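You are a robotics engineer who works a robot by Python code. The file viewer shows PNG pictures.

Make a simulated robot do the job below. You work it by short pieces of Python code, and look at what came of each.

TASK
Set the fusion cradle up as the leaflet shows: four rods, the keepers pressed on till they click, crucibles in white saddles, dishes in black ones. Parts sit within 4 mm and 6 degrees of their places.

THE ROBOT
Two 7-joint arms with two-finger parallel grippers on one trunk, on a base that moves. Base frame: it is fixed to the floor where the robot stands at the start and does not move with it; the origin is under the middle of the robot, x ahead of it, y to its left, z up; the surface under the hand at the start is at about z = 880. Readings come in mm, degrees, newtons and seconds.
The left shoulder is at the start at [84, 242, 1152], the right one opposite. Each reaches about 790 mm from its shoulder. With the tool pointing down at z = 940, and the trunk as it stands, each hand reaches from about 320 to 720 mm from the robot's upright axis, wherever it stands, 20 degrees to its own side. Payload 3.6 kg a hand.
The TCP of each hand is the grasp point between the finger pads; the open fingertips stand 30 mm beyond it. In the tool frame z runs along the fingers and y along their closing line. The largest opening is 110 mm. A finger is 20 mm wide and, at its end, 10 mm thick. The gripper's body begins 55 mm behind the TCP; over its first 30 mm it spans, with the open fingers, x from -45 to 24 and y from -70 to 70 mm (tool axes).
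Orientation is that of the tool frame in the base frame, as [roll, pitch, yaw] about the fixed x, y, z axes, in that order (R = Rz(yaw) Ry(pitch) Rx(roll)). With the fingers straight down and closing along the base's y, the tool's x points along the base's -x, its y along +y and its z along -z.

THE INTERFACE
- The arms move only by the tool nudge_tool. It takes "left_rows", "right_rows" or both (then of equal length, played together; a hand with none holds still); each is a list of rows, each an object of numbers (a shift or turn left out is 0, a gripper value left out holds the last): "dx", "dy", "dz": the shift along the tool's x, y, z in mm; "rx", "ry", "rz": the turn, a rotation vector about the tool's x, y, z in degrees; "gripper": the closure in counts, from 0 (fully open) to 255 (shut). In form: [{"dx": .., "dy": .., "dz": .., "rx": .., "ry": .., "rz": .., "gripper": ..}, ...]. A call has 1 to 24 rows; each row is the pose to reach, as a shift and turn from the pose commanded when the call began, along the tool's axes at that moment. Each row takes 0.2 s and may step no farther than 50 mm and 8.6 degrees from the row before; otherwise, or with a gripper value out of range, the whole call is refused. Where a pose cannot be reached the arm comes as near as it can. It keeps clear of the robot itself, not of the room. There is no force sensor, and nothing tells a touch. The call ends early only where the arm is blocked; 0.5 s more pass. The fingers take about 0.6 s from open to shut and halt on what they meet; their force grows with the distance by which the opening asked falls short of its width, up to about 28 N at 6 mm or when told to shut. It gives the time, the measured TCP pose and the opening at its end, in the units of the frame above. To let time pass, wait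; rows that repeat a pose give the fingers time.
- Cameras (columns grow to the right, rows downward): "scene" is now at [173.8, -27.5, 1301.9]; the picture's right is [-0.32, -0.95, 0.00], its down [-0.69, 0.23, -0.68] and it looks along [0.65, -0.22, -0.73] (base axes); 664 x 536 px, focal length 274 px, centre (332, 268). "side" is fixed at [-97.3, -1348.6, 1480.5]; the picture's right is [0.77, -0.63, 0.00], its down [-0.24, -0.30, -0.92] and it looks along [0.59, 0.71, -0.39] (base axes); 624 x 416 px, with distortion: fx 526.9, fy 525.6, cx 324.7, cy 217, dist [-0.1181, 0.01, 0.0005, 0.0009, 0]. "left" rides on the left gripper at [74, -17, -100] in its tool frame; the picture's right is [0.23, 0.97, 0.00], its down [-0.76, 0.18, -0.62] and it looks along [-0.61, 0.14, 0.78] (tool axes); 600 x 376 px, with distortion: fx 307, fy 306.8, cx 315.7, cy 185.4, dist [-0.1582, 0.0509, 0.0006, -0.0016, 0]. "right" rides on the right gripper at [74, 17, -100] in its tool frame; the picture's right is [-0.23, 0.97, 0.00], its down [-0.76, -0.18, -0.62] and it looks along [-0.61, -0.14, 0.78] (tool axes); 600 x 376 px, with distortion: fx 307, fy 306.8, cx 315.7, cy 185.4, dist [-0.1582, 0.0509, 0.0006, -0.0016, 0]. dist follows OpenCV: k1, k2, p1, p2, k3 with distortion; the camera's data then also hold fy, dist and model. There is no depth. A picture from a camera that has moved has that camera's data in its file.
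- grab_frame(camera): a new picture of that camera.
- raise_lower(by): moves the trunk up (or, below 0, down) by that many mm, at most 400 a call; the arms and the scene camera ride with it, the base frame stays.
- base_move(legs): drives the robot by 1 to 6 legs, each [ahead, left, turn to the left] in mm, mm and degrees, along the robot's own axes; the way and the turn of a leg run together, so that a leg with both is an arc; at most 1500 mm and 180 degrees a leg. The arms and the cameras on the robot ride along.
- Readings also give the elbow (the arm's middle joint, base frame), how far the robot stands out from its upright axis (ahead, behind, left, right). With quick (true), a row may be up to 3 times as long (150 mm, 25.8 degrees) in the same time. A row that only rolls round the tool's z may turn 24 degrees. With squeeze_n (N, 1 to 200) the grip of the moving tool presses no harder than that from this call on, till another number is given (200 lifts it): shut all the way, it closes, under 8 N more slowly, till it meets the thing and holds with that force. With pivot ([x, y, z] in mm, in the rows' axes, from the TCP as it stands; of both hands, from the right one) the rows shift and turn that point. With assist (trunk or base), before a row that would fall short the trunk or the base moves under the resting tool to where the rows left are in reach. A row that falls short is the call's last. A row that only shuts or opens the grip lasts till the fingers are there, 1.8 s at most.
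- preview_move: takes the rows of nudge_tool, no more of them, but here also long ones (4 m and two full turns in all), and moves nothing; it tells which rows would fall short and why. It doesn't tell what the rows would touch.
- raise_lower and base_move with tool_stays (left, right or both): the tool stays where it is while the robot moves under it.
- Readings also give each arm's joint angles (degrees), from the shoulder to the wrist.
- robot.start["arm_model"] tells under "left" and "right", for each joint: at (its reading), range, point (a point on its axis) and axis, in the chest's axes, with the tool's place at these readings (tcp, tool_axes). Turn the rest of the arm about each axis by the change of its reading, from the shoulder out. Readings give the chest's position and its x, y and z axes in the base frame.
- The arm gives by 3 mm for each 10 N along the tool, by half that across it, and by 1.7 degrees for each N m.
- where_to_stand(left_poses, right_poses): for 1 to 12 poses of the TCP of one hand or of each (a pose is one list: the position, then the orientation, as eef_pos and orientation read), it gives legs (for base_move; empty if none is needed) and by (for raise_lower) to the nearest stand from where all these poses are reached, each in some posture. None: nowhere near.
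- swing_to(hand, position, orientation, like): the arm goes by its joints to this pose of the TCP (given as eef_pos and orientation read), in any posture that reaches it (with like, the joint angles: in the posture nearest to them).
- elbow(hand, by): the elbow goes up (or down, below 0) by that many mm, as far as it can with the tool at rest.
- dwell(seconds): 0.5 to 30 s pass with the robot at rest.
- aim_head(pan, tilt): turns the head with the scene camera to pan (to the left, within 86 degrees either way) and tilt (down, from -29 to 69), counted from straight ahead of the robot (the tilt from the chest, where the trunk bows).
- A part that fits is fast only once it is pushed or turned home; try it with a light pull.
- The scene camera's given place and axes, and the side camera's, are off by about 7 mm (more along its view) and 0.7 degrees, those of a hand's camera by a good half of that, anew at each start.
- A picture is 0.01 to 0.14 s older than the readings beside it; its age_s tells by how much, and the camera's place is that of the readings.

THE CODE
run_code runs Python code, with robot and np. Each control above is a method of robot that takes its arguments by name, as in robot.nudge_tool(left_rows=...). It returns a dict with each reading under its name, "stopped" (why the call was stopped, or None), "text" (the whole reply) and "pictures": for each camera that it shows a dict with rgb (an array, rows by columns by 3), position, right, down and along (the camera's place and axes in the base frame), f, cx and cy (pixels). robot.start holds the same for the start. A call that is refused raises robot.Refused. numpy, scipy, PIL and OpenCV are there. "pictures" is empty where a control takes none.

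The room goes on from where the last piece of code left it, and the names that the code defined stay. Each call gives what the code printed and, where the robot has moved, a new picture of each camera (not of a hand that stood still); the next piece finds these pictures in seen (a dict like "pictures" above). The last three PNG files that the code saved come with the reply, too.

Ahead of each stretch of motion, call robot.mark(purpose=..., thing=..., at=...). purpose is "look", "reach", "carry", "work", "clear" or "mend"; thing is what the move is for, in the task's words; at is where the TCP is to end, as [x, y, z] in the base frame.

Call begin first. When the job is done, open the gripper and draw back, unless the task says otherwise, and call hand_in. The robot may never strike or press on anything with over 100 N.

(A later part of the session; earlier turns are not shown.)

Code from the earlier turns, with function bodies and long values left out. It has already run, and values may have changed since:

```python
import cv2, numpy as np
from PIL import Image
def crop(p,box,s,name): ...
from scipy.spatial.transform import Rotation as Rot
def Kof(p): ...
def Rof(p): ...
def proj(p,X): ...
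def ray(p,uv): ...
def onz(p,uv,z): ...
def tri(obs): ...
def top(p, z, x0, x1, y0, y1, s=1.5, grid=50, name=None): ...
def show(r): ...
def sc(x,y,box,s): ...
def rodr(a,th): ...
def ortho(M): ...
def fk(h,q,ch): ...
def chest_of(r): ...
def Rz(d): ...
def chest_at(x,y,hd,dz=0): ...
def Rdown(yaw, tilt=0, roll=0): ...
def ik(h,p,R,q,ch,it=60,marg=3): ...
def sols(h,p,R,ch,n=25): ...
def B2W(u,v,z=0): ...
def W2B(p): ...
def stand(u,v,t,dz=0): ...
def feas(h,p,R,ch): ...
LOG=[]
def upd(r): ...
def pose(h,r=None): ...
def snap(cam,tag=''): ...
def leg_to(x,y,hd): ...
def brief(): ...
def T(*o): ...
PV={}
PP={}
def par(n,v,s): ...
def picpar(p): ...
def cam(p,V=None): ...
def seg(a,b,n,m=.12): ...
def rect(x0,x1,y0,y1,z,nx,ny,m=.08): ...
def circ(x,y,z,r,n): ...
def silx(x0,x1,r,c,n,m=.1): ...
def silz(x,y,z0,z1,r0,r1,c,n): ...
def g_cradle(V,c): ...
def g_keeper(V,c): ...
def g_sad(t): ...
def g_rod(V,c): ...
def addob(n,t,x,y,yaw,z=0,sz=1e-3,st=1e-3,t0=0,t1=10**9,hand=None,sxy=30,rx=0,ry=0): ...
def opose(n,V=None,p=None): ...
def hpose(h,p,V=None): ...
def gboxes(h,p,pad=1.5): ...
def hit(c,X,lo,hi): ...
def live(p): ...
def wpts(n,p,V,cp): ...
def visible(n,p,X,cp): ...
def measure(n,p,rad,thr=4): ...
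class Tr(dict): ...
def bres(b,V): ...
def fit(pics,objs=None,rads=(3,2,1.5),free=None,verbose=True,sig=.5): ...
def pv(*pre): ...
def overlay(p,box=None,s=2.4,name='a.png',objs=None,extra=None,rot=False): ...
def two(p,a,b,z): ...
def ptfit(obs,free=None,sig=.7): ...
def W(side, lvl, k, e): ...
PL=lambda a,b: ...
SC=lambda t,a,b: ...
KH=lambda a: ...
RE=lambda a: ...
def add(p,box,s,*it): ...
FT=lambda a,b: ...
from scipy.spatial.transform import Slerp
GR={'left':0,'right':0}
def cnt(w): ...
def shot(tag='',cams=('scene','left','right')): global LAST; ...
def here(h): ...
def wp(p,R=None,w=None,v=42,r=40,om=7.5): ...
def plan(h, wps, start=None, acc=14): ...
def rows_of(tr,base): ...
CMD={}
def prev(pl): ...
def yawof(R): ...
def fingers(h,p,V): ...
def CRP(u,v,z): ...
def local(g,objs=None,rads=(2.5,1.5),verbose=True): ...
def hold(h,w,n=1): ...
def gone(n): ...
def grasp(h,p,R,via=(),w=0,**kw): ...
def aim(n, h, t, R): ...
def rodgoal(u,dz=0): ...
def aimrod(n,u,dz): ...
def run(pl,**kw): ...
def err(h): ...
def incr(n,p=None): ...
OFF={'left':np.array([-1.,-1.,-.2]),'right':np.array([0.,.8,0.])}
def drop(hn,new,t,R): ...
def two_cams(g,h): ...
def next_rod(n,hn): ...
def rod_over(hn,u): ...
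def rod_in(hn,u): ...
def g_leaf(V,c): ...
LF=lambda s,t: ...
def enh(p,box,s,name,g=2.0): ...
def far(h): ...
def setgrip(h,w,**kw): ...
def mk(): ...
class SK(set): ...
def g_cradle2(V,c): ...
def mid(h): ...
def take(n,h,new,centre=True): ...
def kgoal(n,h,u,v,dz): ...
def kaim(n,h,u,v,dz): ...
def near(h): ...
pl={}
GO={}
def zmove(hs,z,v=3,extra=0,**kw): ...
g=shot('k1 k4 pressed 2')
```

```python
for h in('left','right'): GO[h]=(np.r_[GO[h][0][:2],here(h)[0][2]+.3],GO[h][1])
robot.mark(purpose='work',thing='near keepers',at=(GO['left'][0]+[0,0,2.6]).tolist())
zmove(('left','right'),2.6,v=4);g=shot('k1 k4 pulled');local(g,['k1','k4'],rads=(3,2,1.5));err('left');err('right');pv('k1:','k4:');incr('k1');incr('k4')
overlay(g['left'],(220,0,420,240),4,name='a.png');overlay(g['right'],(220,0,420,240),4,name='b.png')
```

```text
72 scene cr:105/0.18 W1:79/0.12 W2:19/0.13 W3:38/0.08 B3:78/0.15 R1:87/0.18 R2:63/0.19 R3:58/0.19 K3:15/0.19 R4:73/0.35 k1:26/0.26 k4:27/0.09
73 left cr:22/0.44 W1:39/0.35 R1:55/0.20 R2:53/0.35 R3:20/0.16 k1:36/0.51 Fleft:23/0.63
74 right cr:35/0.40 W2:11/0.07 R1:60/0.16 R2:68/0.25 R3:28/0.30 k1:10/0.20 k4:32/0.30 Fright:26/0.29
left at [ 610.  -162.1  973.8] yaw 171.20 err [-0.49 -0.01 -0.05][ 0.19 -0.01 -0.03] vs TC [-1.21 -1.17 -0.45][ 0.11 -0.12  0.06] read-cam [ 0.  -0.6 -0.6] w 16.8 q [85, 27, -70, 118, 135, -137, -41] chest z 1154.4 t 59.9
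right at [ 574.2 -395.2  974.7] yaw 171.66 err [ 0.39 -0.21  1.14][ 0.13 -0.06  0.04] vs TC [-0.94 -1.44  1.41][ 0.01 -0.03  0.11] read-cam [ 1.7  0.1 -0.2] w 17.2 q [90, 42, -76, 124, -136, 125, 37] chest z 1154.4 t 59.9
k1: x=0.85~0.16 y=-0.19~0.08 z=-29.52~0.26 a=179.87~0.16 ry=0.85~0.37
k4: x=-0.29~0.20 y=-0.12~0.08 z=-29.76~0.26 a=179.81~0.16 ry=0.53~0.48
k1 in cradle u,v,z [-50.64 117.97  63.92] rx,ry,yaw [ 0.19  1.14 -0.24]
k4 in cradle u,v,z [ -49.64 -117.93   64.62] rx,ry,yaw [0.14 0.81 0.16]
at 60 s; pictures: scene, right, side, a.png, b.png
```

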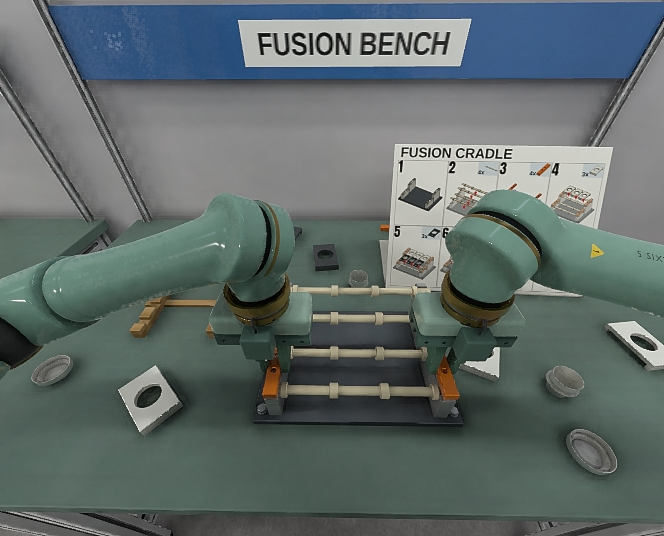

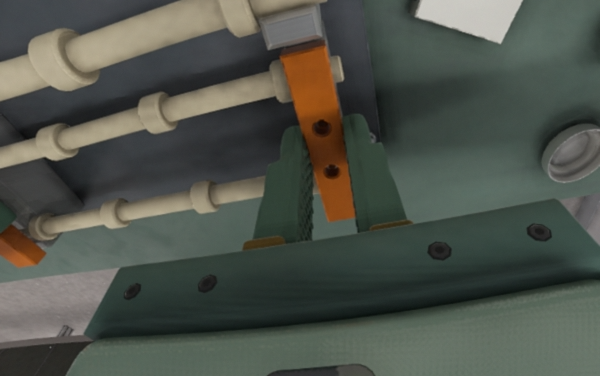

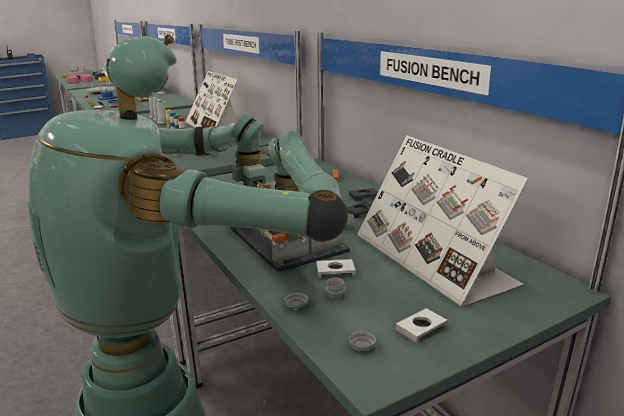

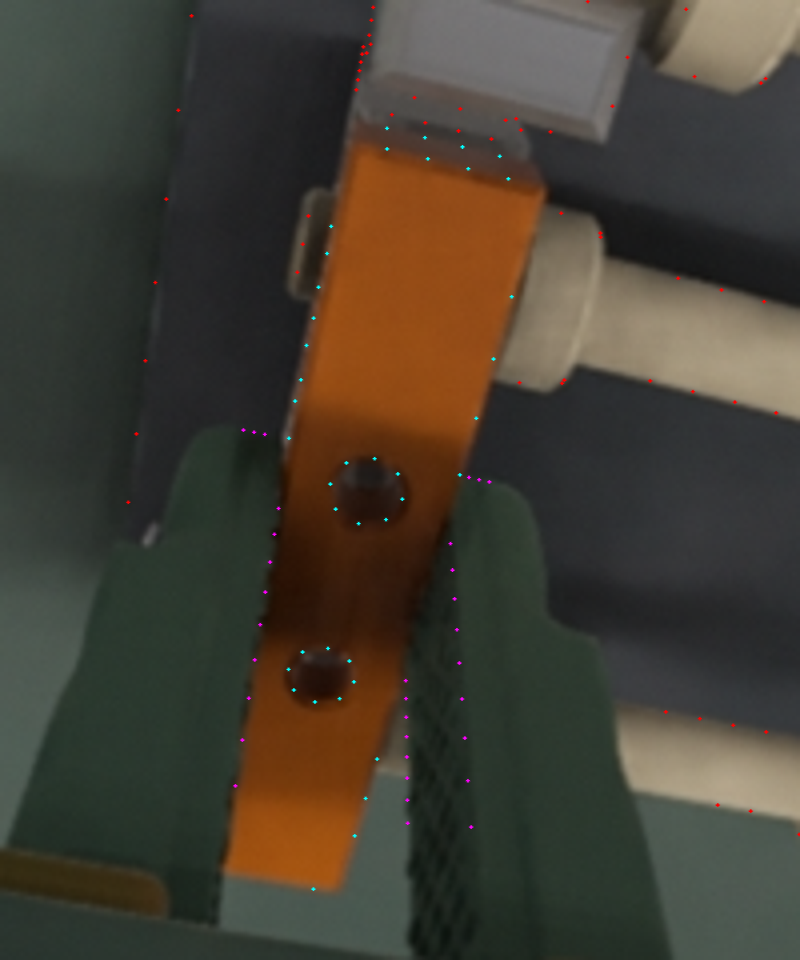

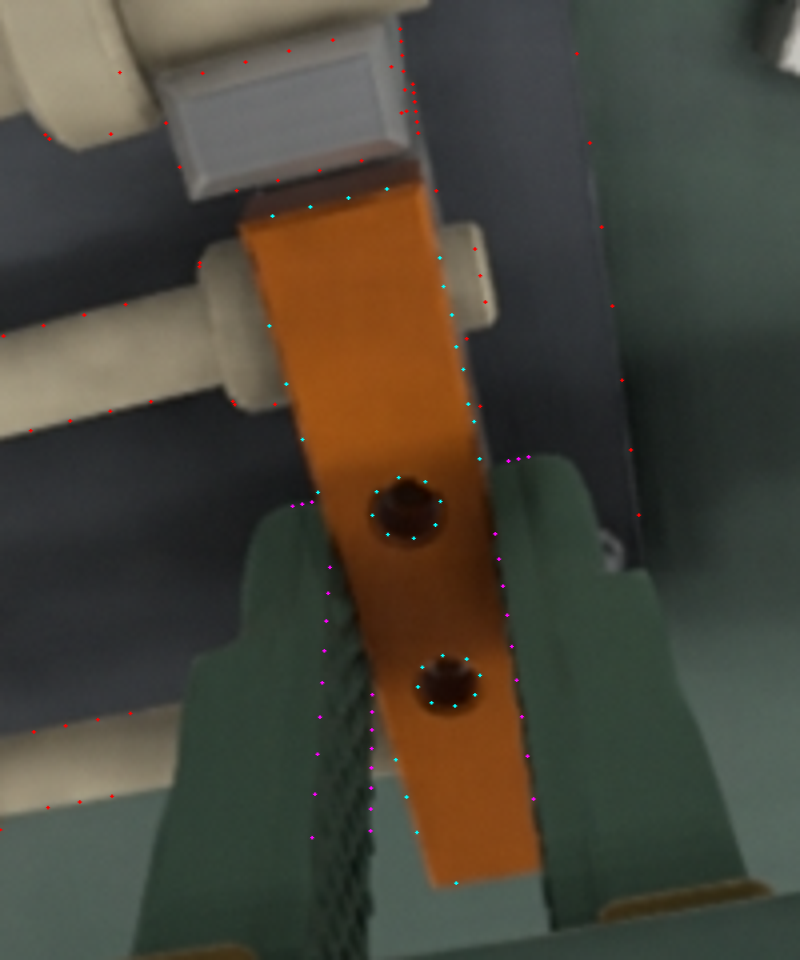

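```python
p=LOG[55];box=(505,140,575,215);s=14
im=p['rgb'][box[1]:box[3],box[0]:box[2]].astype(float);im=np.clip((im-40)*2.4,0,255).astype(np.uint8)
im=np.array(Image.fromarray(im).resize((70*s,75*s),Image.BICUBIC));C=cam(p)
def dots(im,C,X,box,s,col,r=2):
    for u in proj(C,np.array(X)): cv2.circle(im,(int(((u[0]-box[0]+.5)*s-.5)*16),int(((u[1]-box[1]+.5)*s-.5)*16)),int(r*16),col,-1,cv2.LINE_AA,4)
for z,col in((59,(255,0,0)),(60,(0,255,0)),(61,(0,80,255))):
    X=[CRP(u+3*np.cos(a),118+3*np.sin(a),z) for u in(-38,-62) for a in np.radians(np.arange(-20,150,20))]
    X+=[CRP(u,118+s_*7.8,z) for u in(-30,-46,-50,-54,-70) for s_ in(1,-1)]
    dots(im,C,X,box,s,col)
Image.fromarray(im).save('a.png')
for i,nm in((68,'b.png'),(71,'c.png')):
    p=LOG[i];im=p['rgb'][170:300,0:130].astype(float);im=np.clip((im-10)*2,0,255).astype(np.uint8)
    Image.fromarray(im).resize((1040,1040),Image.BICUBIC).save(nm)
```

```text
at 60 s; pictures: a.png, b.png, c.png
```

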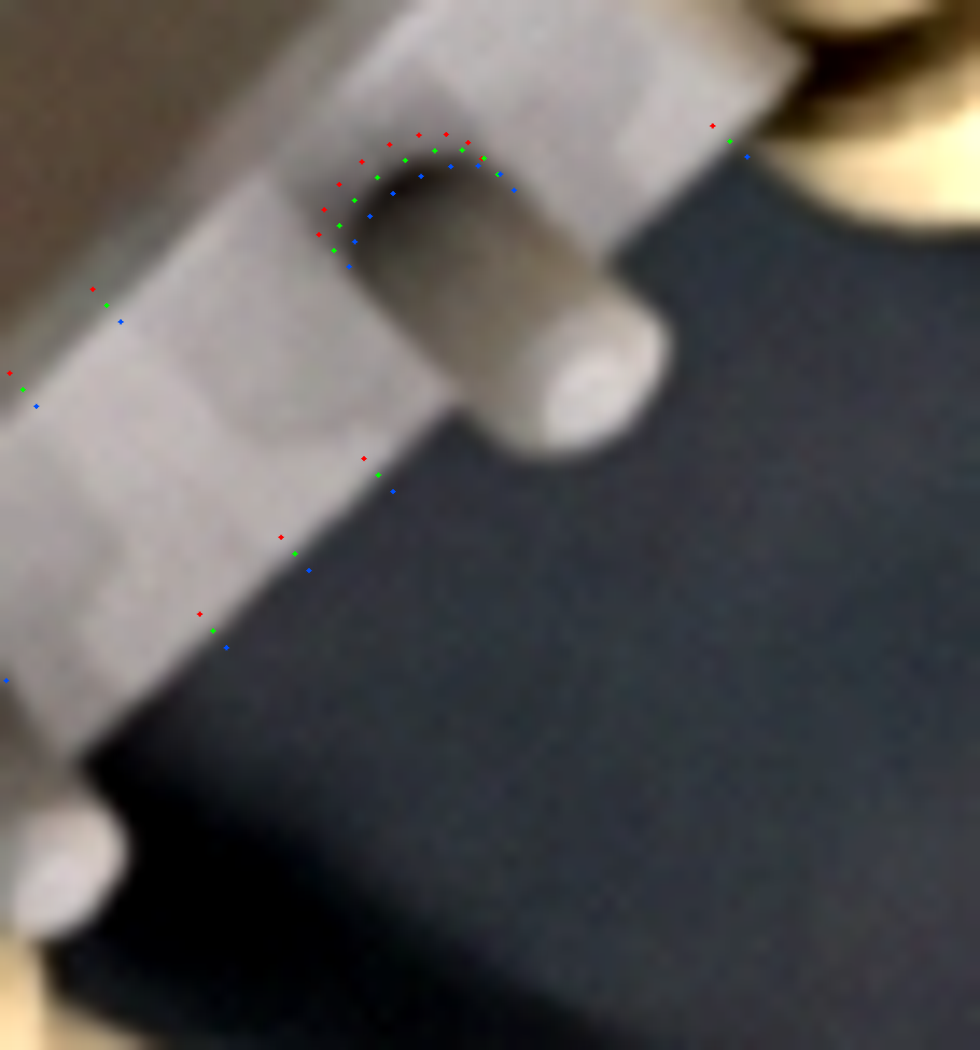

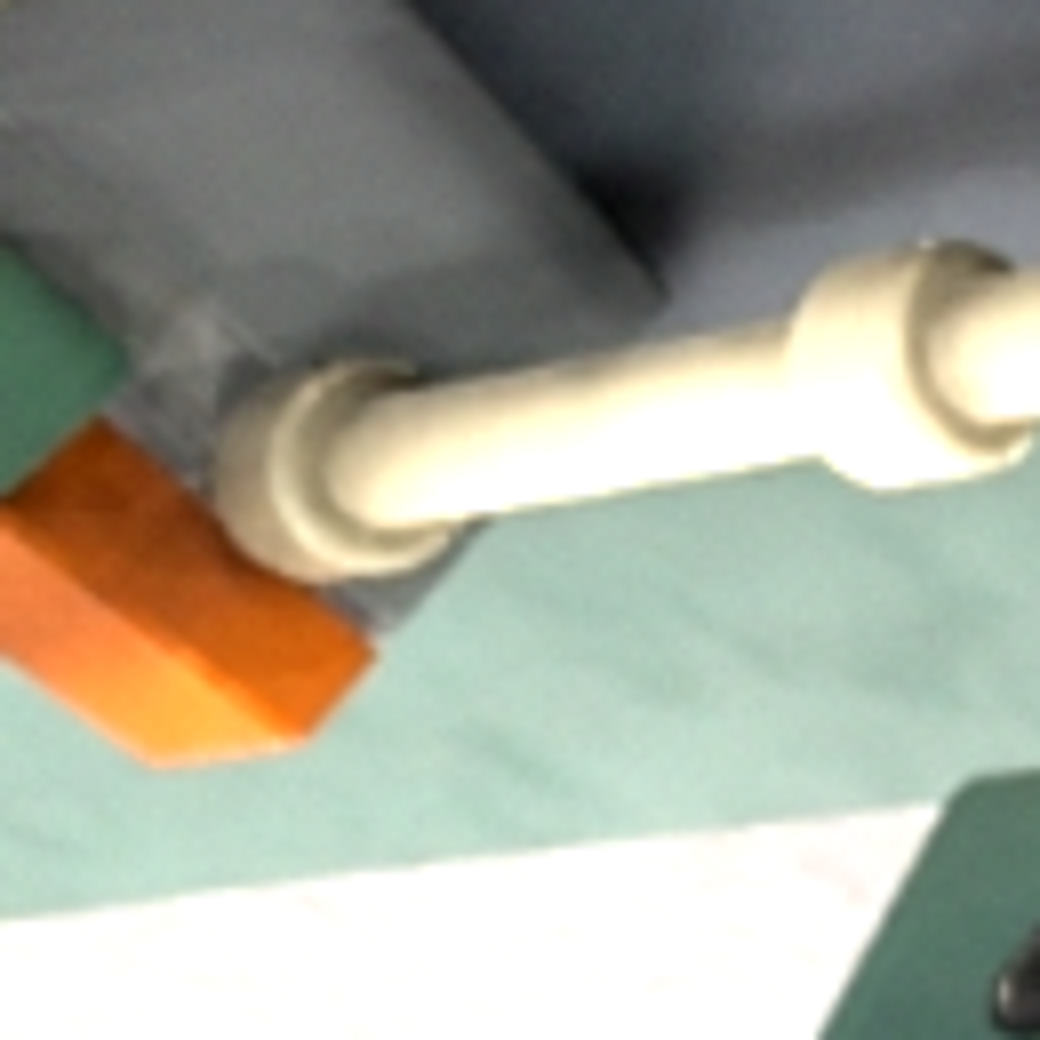

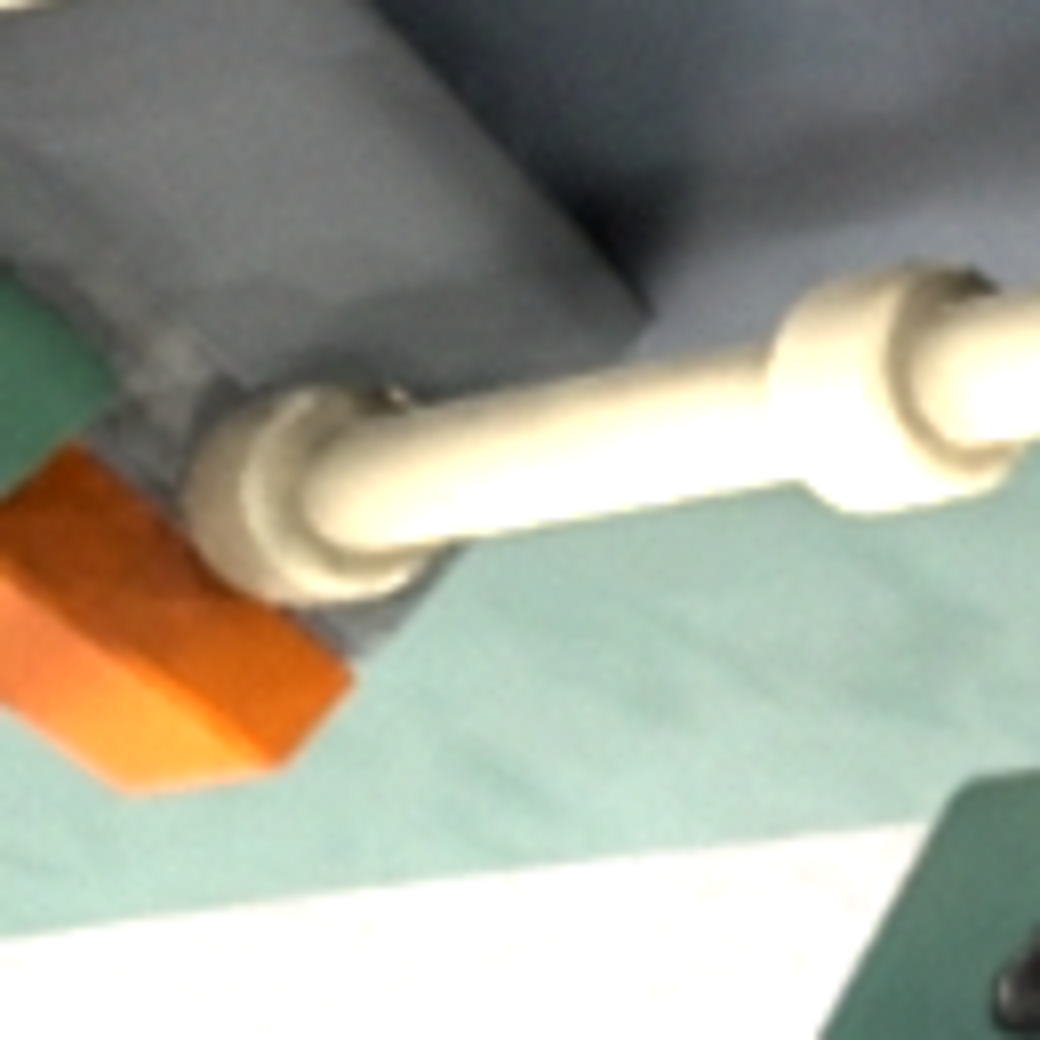

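```python
robot.mark(purpose='mend',thing='near keepers',at=(GO['left'][0]+[0,0,19]).tolist())
pl={}
for h in('left','right'):
    b=CMD[h];G=GO[h][0];R=b[1];z=lambda d:G+[0,0,d]
    pl[h]=([(z(-.2),R,255),(z(-.2),R,cnt(24)),(z(4),R,cnt(24)),(z(4),R,255),(z(8),R,255),(z(15),R,255),(z(20),R,255)],b)
run(pl);gone('k1');gone('k4');g=shot('k1 k4 clear')
for n,m,h in(('k1','k1b','left'),('k4','k4b','right')):
    addob(m,'kp',PV[n+':x'],0,180,z=-34,sz=1,st=1,hand=h,sxy=1.5,t0=g['scene']['id']);par(m+':rx',0,1e-3);PP[m+':a']=(180,1)
local(g,['k1b','k4b'],rads=(3,2,1.5));err('left');err('right');pv('k1b:','k4b:');incr('k1b');incr('k4b')
overlay(g['left'],(220,0,420,240),4,name='a.png');overlay(g['right'],(220,0,420,240),4,name='b.png')
```

```text
75 scene cr:129/0.24 W1:79/0.12 W2:25/0.14 W3:59/0.10 B3:78/0.15 R1:89/0.20 R2:72/0.16 R3:61/0.18 K3:15/0.15 R4:70/0.34 k1b:27/0.38 k4b:28/0.25
76 left cr:28/0.48 W1:53/0.26 R1:66/0.22 R2:58/0.32 R3:21/0.15 k1b:33/0.24 Fleft:23/0.62
77 right cr:63/0.19 W2:11/0.11 R1:66/0.14 R2:73/0.26 R3:35/0.28 k1b:10/0.13 k4b:29/0.31 Fright:27/0.23
left at [ 609.7 -161.1  990.6] yaw 171.21 err [-0.71  1.07 -0.6 ][ 0.14 -0.06 -0.01] vs TC [-1.47 -0.07 -1.  ][ 0.06 -0.17  0.07] read-cam [-0.3 -0.3 -0.2] w 16.8 q [88, 27, -71, 117, 138, -136, -41] chest z 1154.3 t 62.1
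right at [ 573.8 -394.8  991.9] yaw 171.61 err [0.02 0.25 0.98][ 0.15  0.02 -0.01] vs TC [-1.3  -0.94  1.26][0.02 0.05 0.07] read-cam [ 0.4 -0.9  0.1] w 17.2 q [92, 42, -75, 124, -134, 127, 37] chest z 1154.3 t 62.1
k1b: x=0.43~0.15 y=-0.13~0.07 z=-29.65~0.25 a=179.91~0.15 ry=0.31~0.35
k4b: x=0.48~0.19 y=-0.19~0.07 z=-31.32~0.30 a=179.79~0.16 ry=0.69~0.50
k1b in cradle u,v,z [-50.58 118.93  80.65] rx,ry,yaw [ 0.15  0.54 -0.18]
k4b in cradle u,v,z [ -50.9  -117.46   80.31] rx,ry,yaw [0.14 1.05 0.09]
at 62 s; pictures: scene, right, left, side, a.png, b.png
```

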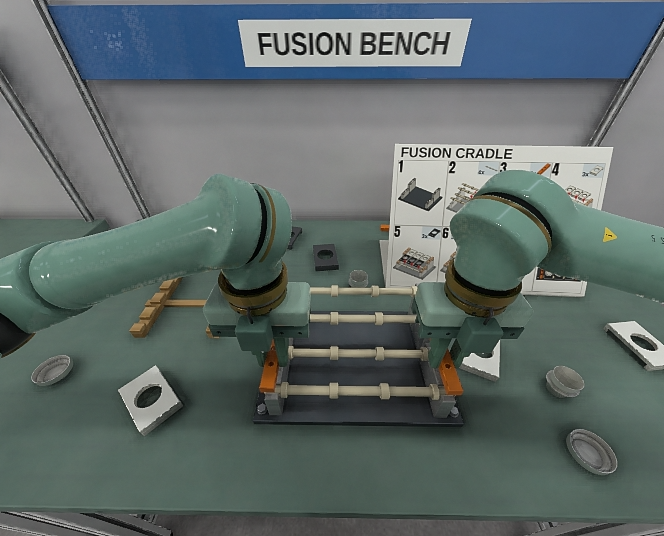

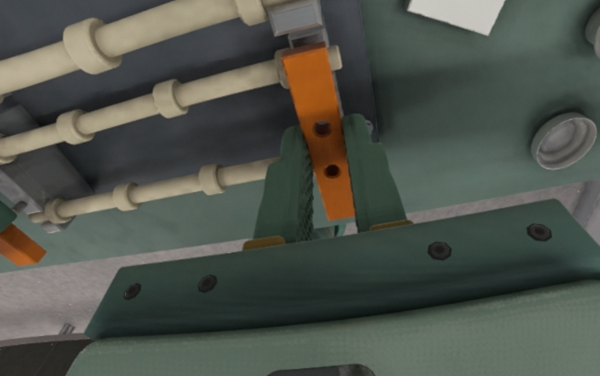

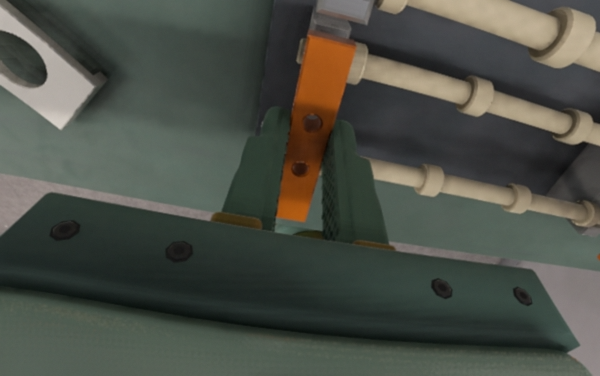

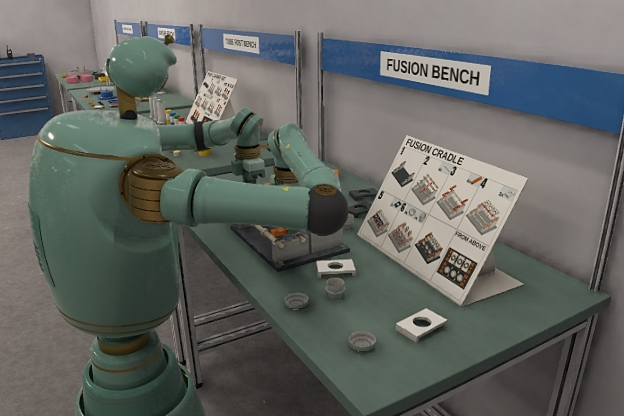

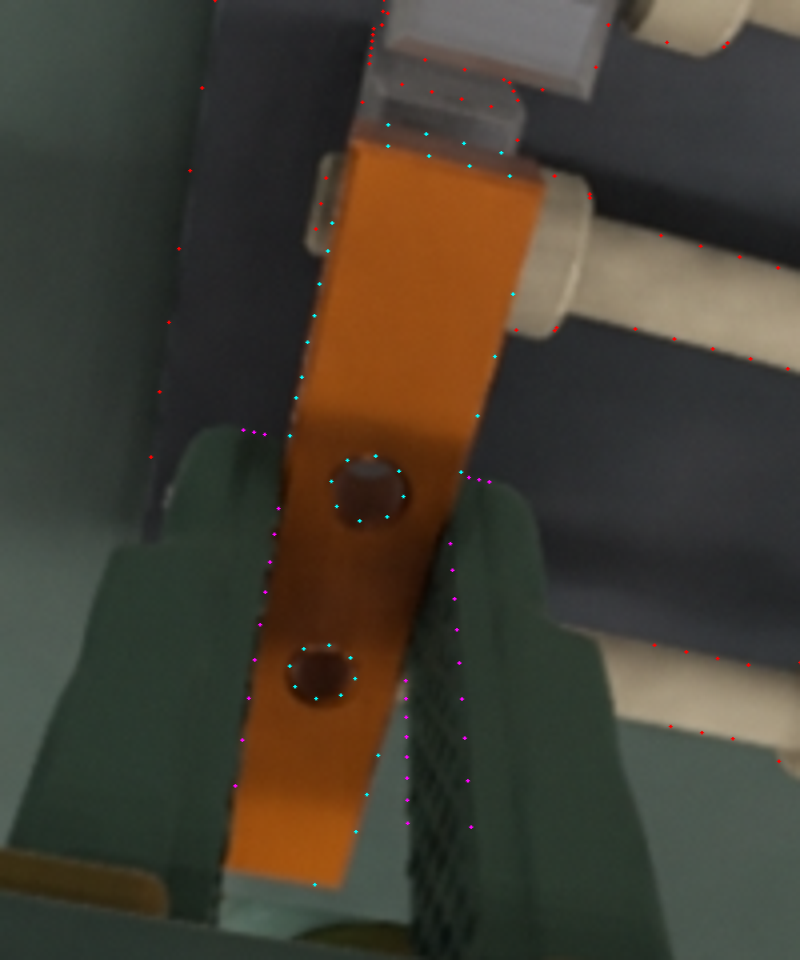

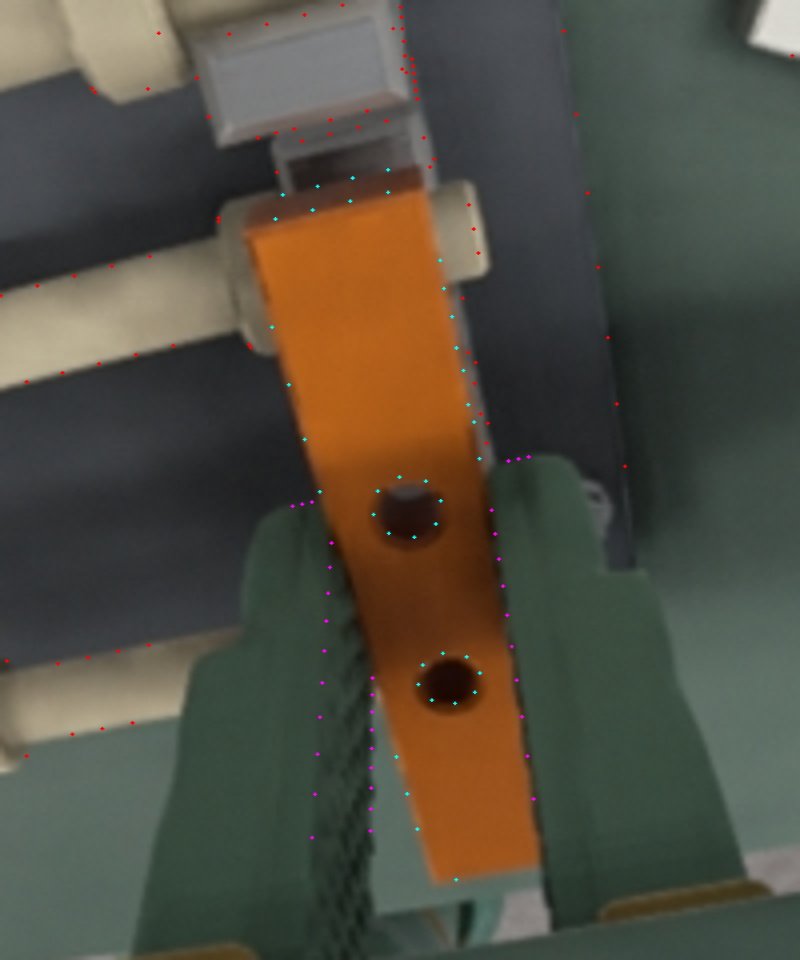

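```python
pl={}
for h,n,v in(('left','k1b',118),('right','k4b',-118)):
    par(n+':ry',0,1e-3)
local(g,['k1b','k4b'],rads=(1.5,),verbose=False)
for h,n,v in(('left','k1b',118),('right','k4b',-118)):
    p1,R1_=kaim(n,h,-50,v,1.8);GO[h]=(p1,R1_)
    pl[h]=plan(h,[wp(p1+[0,0,13],R1_,v=5,r=1),wp(p1,v=5)],start=near(h))
robot.mark(purpose='mend',thing='near keepers',at=GO['left'][0].tolist())
run(pl);g=shot('k1 k4 seated');local(g,['k1b','k4b'],verbose=False);err('left');err('right');pv('k1b:','k4b:');a=incr('k1b');b=incr('k4b')
assert a[0][2]<63.5 and b[0][2]<63.5
pl={}
for h,n in(('left','k1b'),('right','k4b')):
    b=CMD[h];up=b[0]+[0,0,34.5+PV[n+':z']];R=b[1]
    pl[h]=([(b[0],R,cnt(24)),(up,R,cnt(24)),(up,R,cnt(24)),(up,R,cnt(24)),(up,R,255)],b)
run(pl);gone('k1b');gone('k4b');g=shot('k1 k4 regripped')
for n,m,h in(('k1b','k1c','left'),('k4b','k4c','right')):
    addob(m,'kp',PV[n+':x'],0,180,z=-34,sz=1.5,st=1,hand=h,sxy=1.5,t0=g['scene']['id']);par(m+':rx',0,1e-3);PP[m+':a']=(180,1)
local(g,['k1c','k4c'],rads=(4,3,2,1.5),verbose=False);err('left');err('right');pv('k1c:','k4c:');incr('k1c');incr('k4c')
overlay(g['left'],(220,0,420,240),4,name='a.png');overlay(g['right'],(220,0,420,240),4,name='b.png')
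```

```text
left at [ 609.8 -162.1  971.1] yaw 171.17 err [-0.17 -0.14  0.47][ 0.05 -0.04 -0.22] vs TC [-1.25 -1.    0.15][ 0.09 -0.14 -0.17] read-cam [-0.9 -0.2 -0.7] w 16.8 q [83, 27, -70, 118, 134, -138, -41] chest z 1156.6 t 63.5
right at [ 574.9 -395.   973. ] yaw 171.67 err [0.44 0.33 0.79][-0.35  0.02  0.08] vs TC [-1.09 -0.8   1.29][-0.34  0.05  0.12] read-cam [ 0.9 -0.4  0.7] w 17.2 q [90, 42, -77, 124, -136, 124, 38] chest z 1156.6 t 63.5
k1b: x=-0.01~0.14 y=-0.15~0.08 z=-29.02~0.18 a=179.84~0.16
k4b: x=0.51~0.12 y=-0.16~0.08 z=-30.94~0.25 a=179.80~0.17
k1b in cradle u,v,z [-49.79 117.89  61.72] rx,ry,yaw [ 0.06 -0.03 -0.3 ]
k4b in cradle u,v,z [ -49.62 -117.82   61.74] rx,ry,yaw [-0.35 -0.03  0.16]
left at [ 609.8 -161.5  975.6] yaw 171.26 err [-0.16  0.4  -0.46][-0.06 -0.23 -0.12] vs TC [-1.25 -0.47 -0.78][-0.02 -0.33 -0.07] read-cam [ 0.3 -0.2 -0.4] w 16.8 q [84, 27, -70, 118, 135, -138, -41] chest z 1156.6 t 65.1
right at [ 575.2 -395.1  976.6] yaw 171.67 err [0.76 0.21 0.83][-0.39  0.1   0.08] vs TC [-0.77 -0.92  1.33][-0.38  0.13  0.12] read-cam [-0.5 -1.1 -0.2] w 17.2 q [91, 42, -76, 123, -136, 125, 37] chest z 1156.6 t 65.1
k1c: x=0.17~0.16 y=-0.26~0.08 z=-32.43~0.28 a=179.44~0.16 ry=-0.33~0.37
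k4c: x=0.96~0.18 y=-0.09~0.08 z=-33.52~0.30 a=179.61~0.18 ry=-0.07~0.34
k1c in cradle u,v,z [-49.92 118.49  62.86] rx,ry,yaw [-0.02 -0.57 -0.61]
k4c in cradle u,v,z [ -49.78 -118.     62.75] rx,ry,yaw [-0.41 -0.03 -0.03]
at 65 s; pictures: scene, right, left, side, a.png, b.png
```

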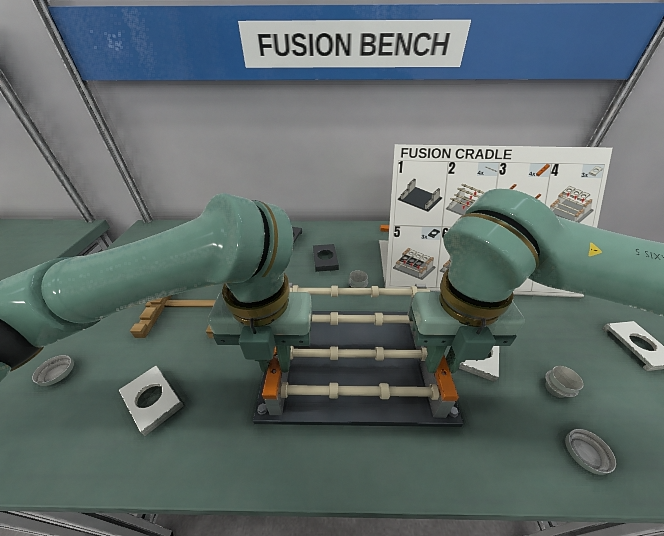

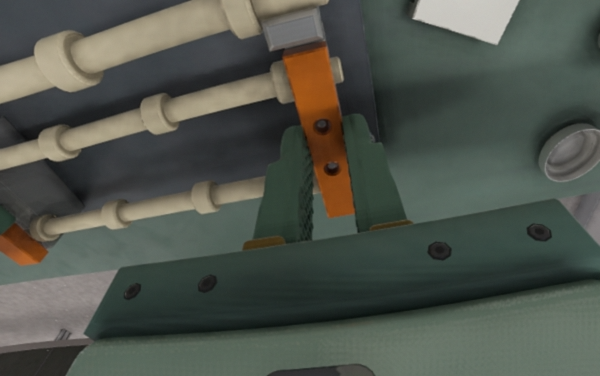

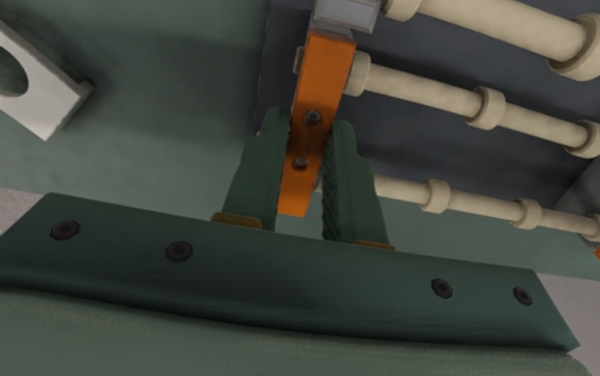

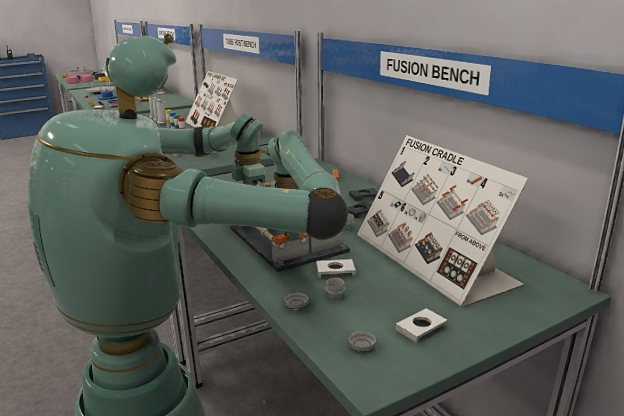

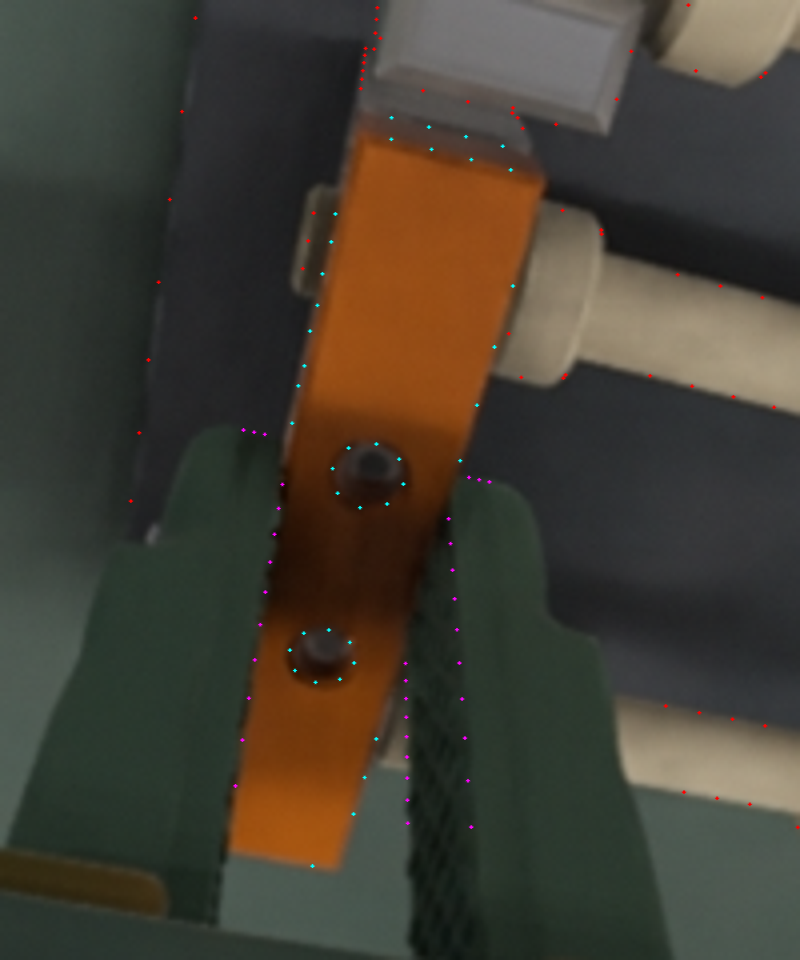

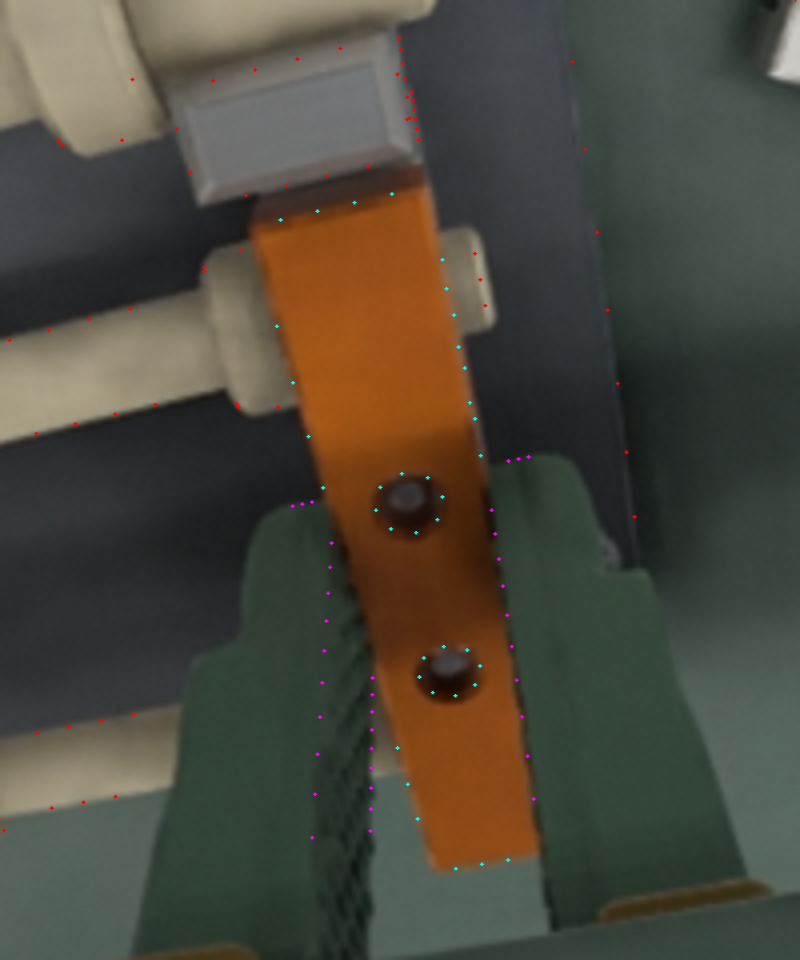

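```python
for h,n in(('left','k1c'),('right','k4c')):
    z=incr(n)[0][2];GO[h]=(np.r_[CMD[h][0][:2],CMD[h][0][2]+.5*(here(h)[0][2]-CMD[h][0][2])-(z-60.8)],CMD[h][1])
robot.mark(purpose='work',thing='near keepers',at=GO['left'][0].tolist())
zmove(('left','right'),-8.5,v=3);g=shot('k1 k4 pressed 3');local(g,['k1c','k4c'],rads=(3,2,1.5),verbose=False);err('left');err('right');pv('k1c:','k4c:');incr('k1c');incr('k4c')
zmove(('left','right'),-1.5,v=3.5);g=shot('k1 k4 eased');local(g,['k1c','k4c'],rads=(3,2,1.5),verbose=False);err('left');err('right');pv('k1c:','k4c:');incr('k1c');incr('k4c')
overlay(g['left'],(220,0,420,240),4,name='a.png');overlay(g['right'],(220,0,420,240),4,name='b.png')
```

```text
k1c in cradle u,v,z [-49.92 118.49  62.86] rx,ry,yaw [-0.02 -0.57 -0.61]
k4c in cradle u,v,z [ -49.78 -118.     62.75] rx,ry,yaw [-0.41 -0.03 -0.03]
left at [ 609.6 -161.9  973.7] yaw 171.09 err [-0.36  0.01  8.46][-0.19 -0.81 -0.3 ] vs TC [-1.43 -0.85  8.14][-0.15 -0.91 -0.25] read-cam [ 0.8  0.  -0.9] w 16.9 q [83, 27, -70, 118, 134, -138, -41] chest z 1156.3 t 66.3
right at [ 574.7 -395.   975. ] yaw 171.58 err [0.24 0.33 9.31][-0.37 -0.49 -0.02] vs TC [-1.3  -0.79  9.81][-0.35 -0.46  0.02] read-cam [ 1.5 -1.7 -1.2] w 17.2 q [90, 42, -77, 124, -136, 124, 38] chest z 1156.3 t 66.3
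k1c: x=0.24~0.16 y=-0.19~0.07 z=-31.81~0.27 a=179.53~0.15 ry=0.60~0.36
k4c: x=0.87~0.20 y=-0.17~0.10 z=-33.25~0.31 a=179.23~0.23 ry=0.44~0.43
k1c in cradle u,v,z [-49.81 117.99  61.6 ] rx,ry,yaw [-0.05 -0.22 -0.7 ]
k4c in cradle u,v,z [ -49.89 -117.81   61.46] rx,ry,yaw [-0.28 -0.1  -0.5 ]
left at [ 609.6 -162.   973.4] yaw 171.06 err [-0.34 -0.02  1.09][-0.15 -0.72 -0.33] vs TC [-1.43 -0.89  0.76][-0.11 -0.82 -0.28] read-cam [ 0.9 -0.  -0.7] w 17.0 q [84, 27, -70, 118, 134, -137, -41] chest z 1156.2 t 67.0
right at [ 574.7 -395.   975. ] yaw 171.58 err [0.3  0.31 2.3 ][-0.34 -0.39 -0.02] vs TC [-1.23 -0.82  2.8 ][-0.32 -0.36  0.02] read-cam [ 1.6 -1.7 -1.2] w 17.2 q [91, 42, -76, 124, -136, 124, 38] chest z 1156.2 t 67.0
k1c: x=0.15~0.15 y=-0.25~0.08 z=-31.32~0.27 a=179.47~0.16 ry=0.66~0.38
k4c: x=0.99~0.21 y=-0.12~0.08 z=-33.46~0.30 a=179.83~0.18 ry=0.43~0.46
k1c in cradle u,v,z [-49.75 118.03  61.72] rx,ry,yaw [-0.03 -0.08 -0.79]
k4c in cradle u,v,z [ -50.01 -117.87   61.24] rx,ry,yaw [-0.27 -0.01  0.1 ]
at 67 s; pictures: scene, side, a.png, b.png
```

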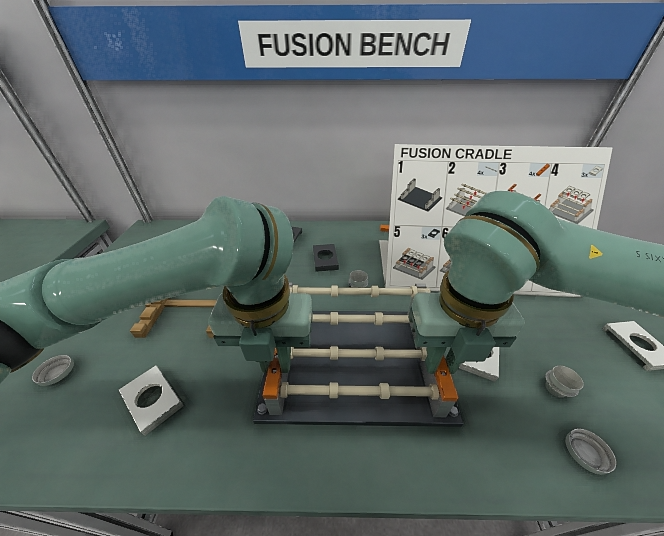

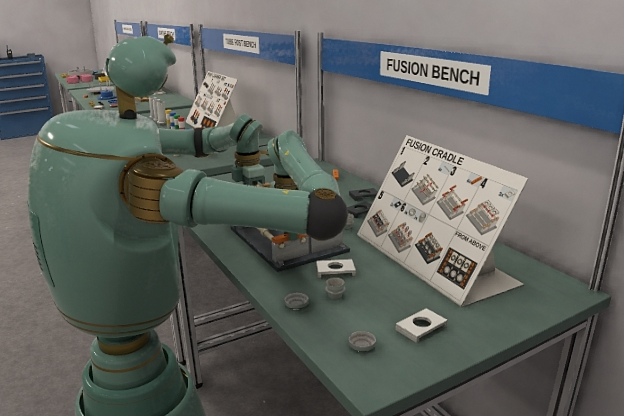

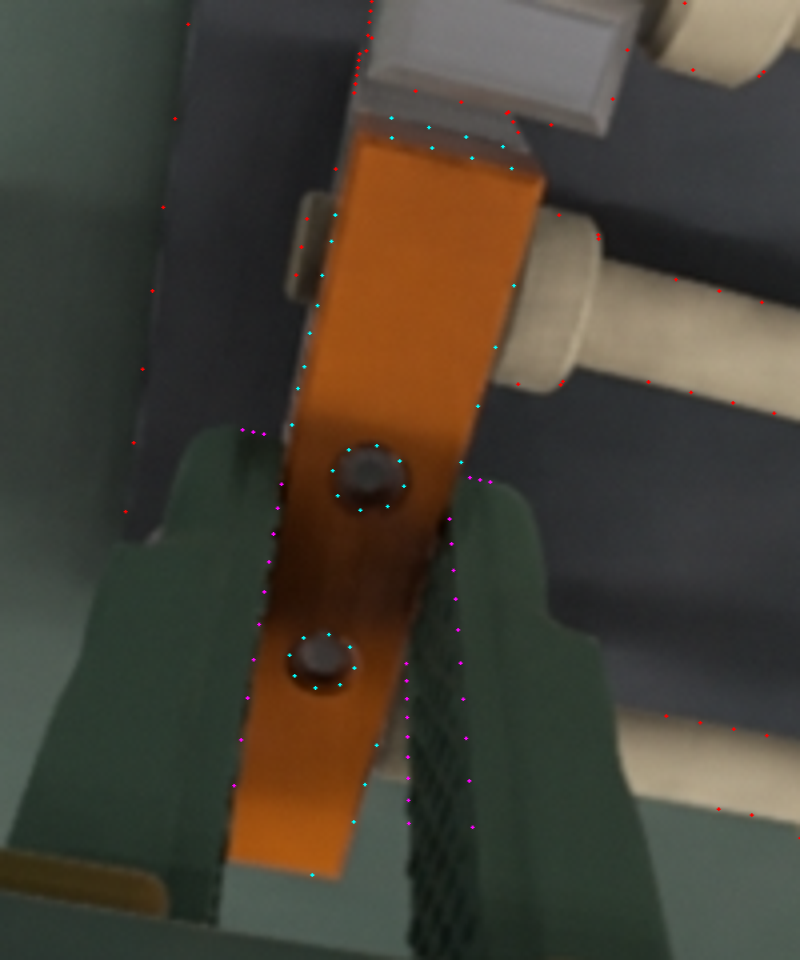

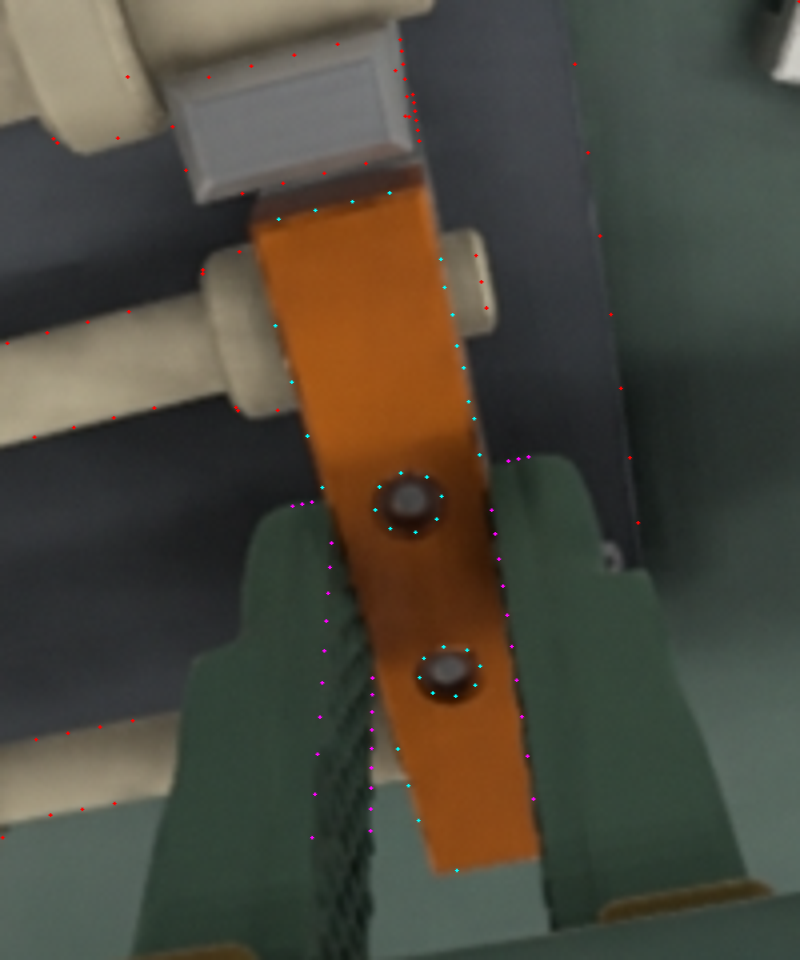

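```python
robot.mark(purpose='work',thing='near keepers',at=(GO['left'][0]+[0,0,4.5]).tolist())
zmove(('left','right'),4.5,v=2,squeeze_n=1.5);g=shot('k1 k4 light pull')
for n in('k1c','k4c'): PP[n+':z']=(PV[n+':z']-2,4);PV[n+':z']-=2
local(g,['k1c','k4c'],rads=(5,3,2,1.5),verbose=False);err('left');err('right');pv('k1c:','k4c:');incr('k1c');incr('k4c')
overlay(g['left'],(220,0,420,240),4,name='a.png');overlay(g['right'],(220,0,420,240),4,name='b.png')
```

```text
left at [ 609.5 -161.9  978.1] yaw 171.00 err [-0.47  0.01 -0.19][-0.04 -0.07 -0.38] vs TC [-1.57 -0.86 -0.52][-0.01 -0.18 -0.34] read-cam [-0.2  0.2 -1.4] w 17.9 q [85, 27, -70, 118, 135, -137, -41] chest z 1156.6 t 68.1
right at [ 574.1 -394.9  979.8] yaw 171.60 err [-0.33  0.39  1.07][-0.27 -0.    0.01] vs TC [-1.86 -0.74  1.58][-0.25  0.03  0.05] read-cam [ 0.4 -1.4  0.1] w 17.8 q [91, 42, -76, 124, -135, 125, 38] chest z 1156.6 t 68.1
k1c: x=0.05~0.16 y=-0.17~0.08 z=-31.91~0.30 a=179.99~0.16 ry=-0.30~0.39
k4c: x=0.57~0.18 y=-0.18~0.09 z=-36.65~0.30 a=179.75~0.18 ry=0.03~0.35
k1c in cradle u,v,z [-50.15 117.97  65.85] rx,ry,yaw [-0.03 -0.38 -0.32]
k4c in cradle u,v,z [ -50.45 -117.84   62.84] rx,ry,yaw [-0.27 -0.01  0.04]
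at 68 s; pictures: scene, right, left, side, a.png, b.png
```

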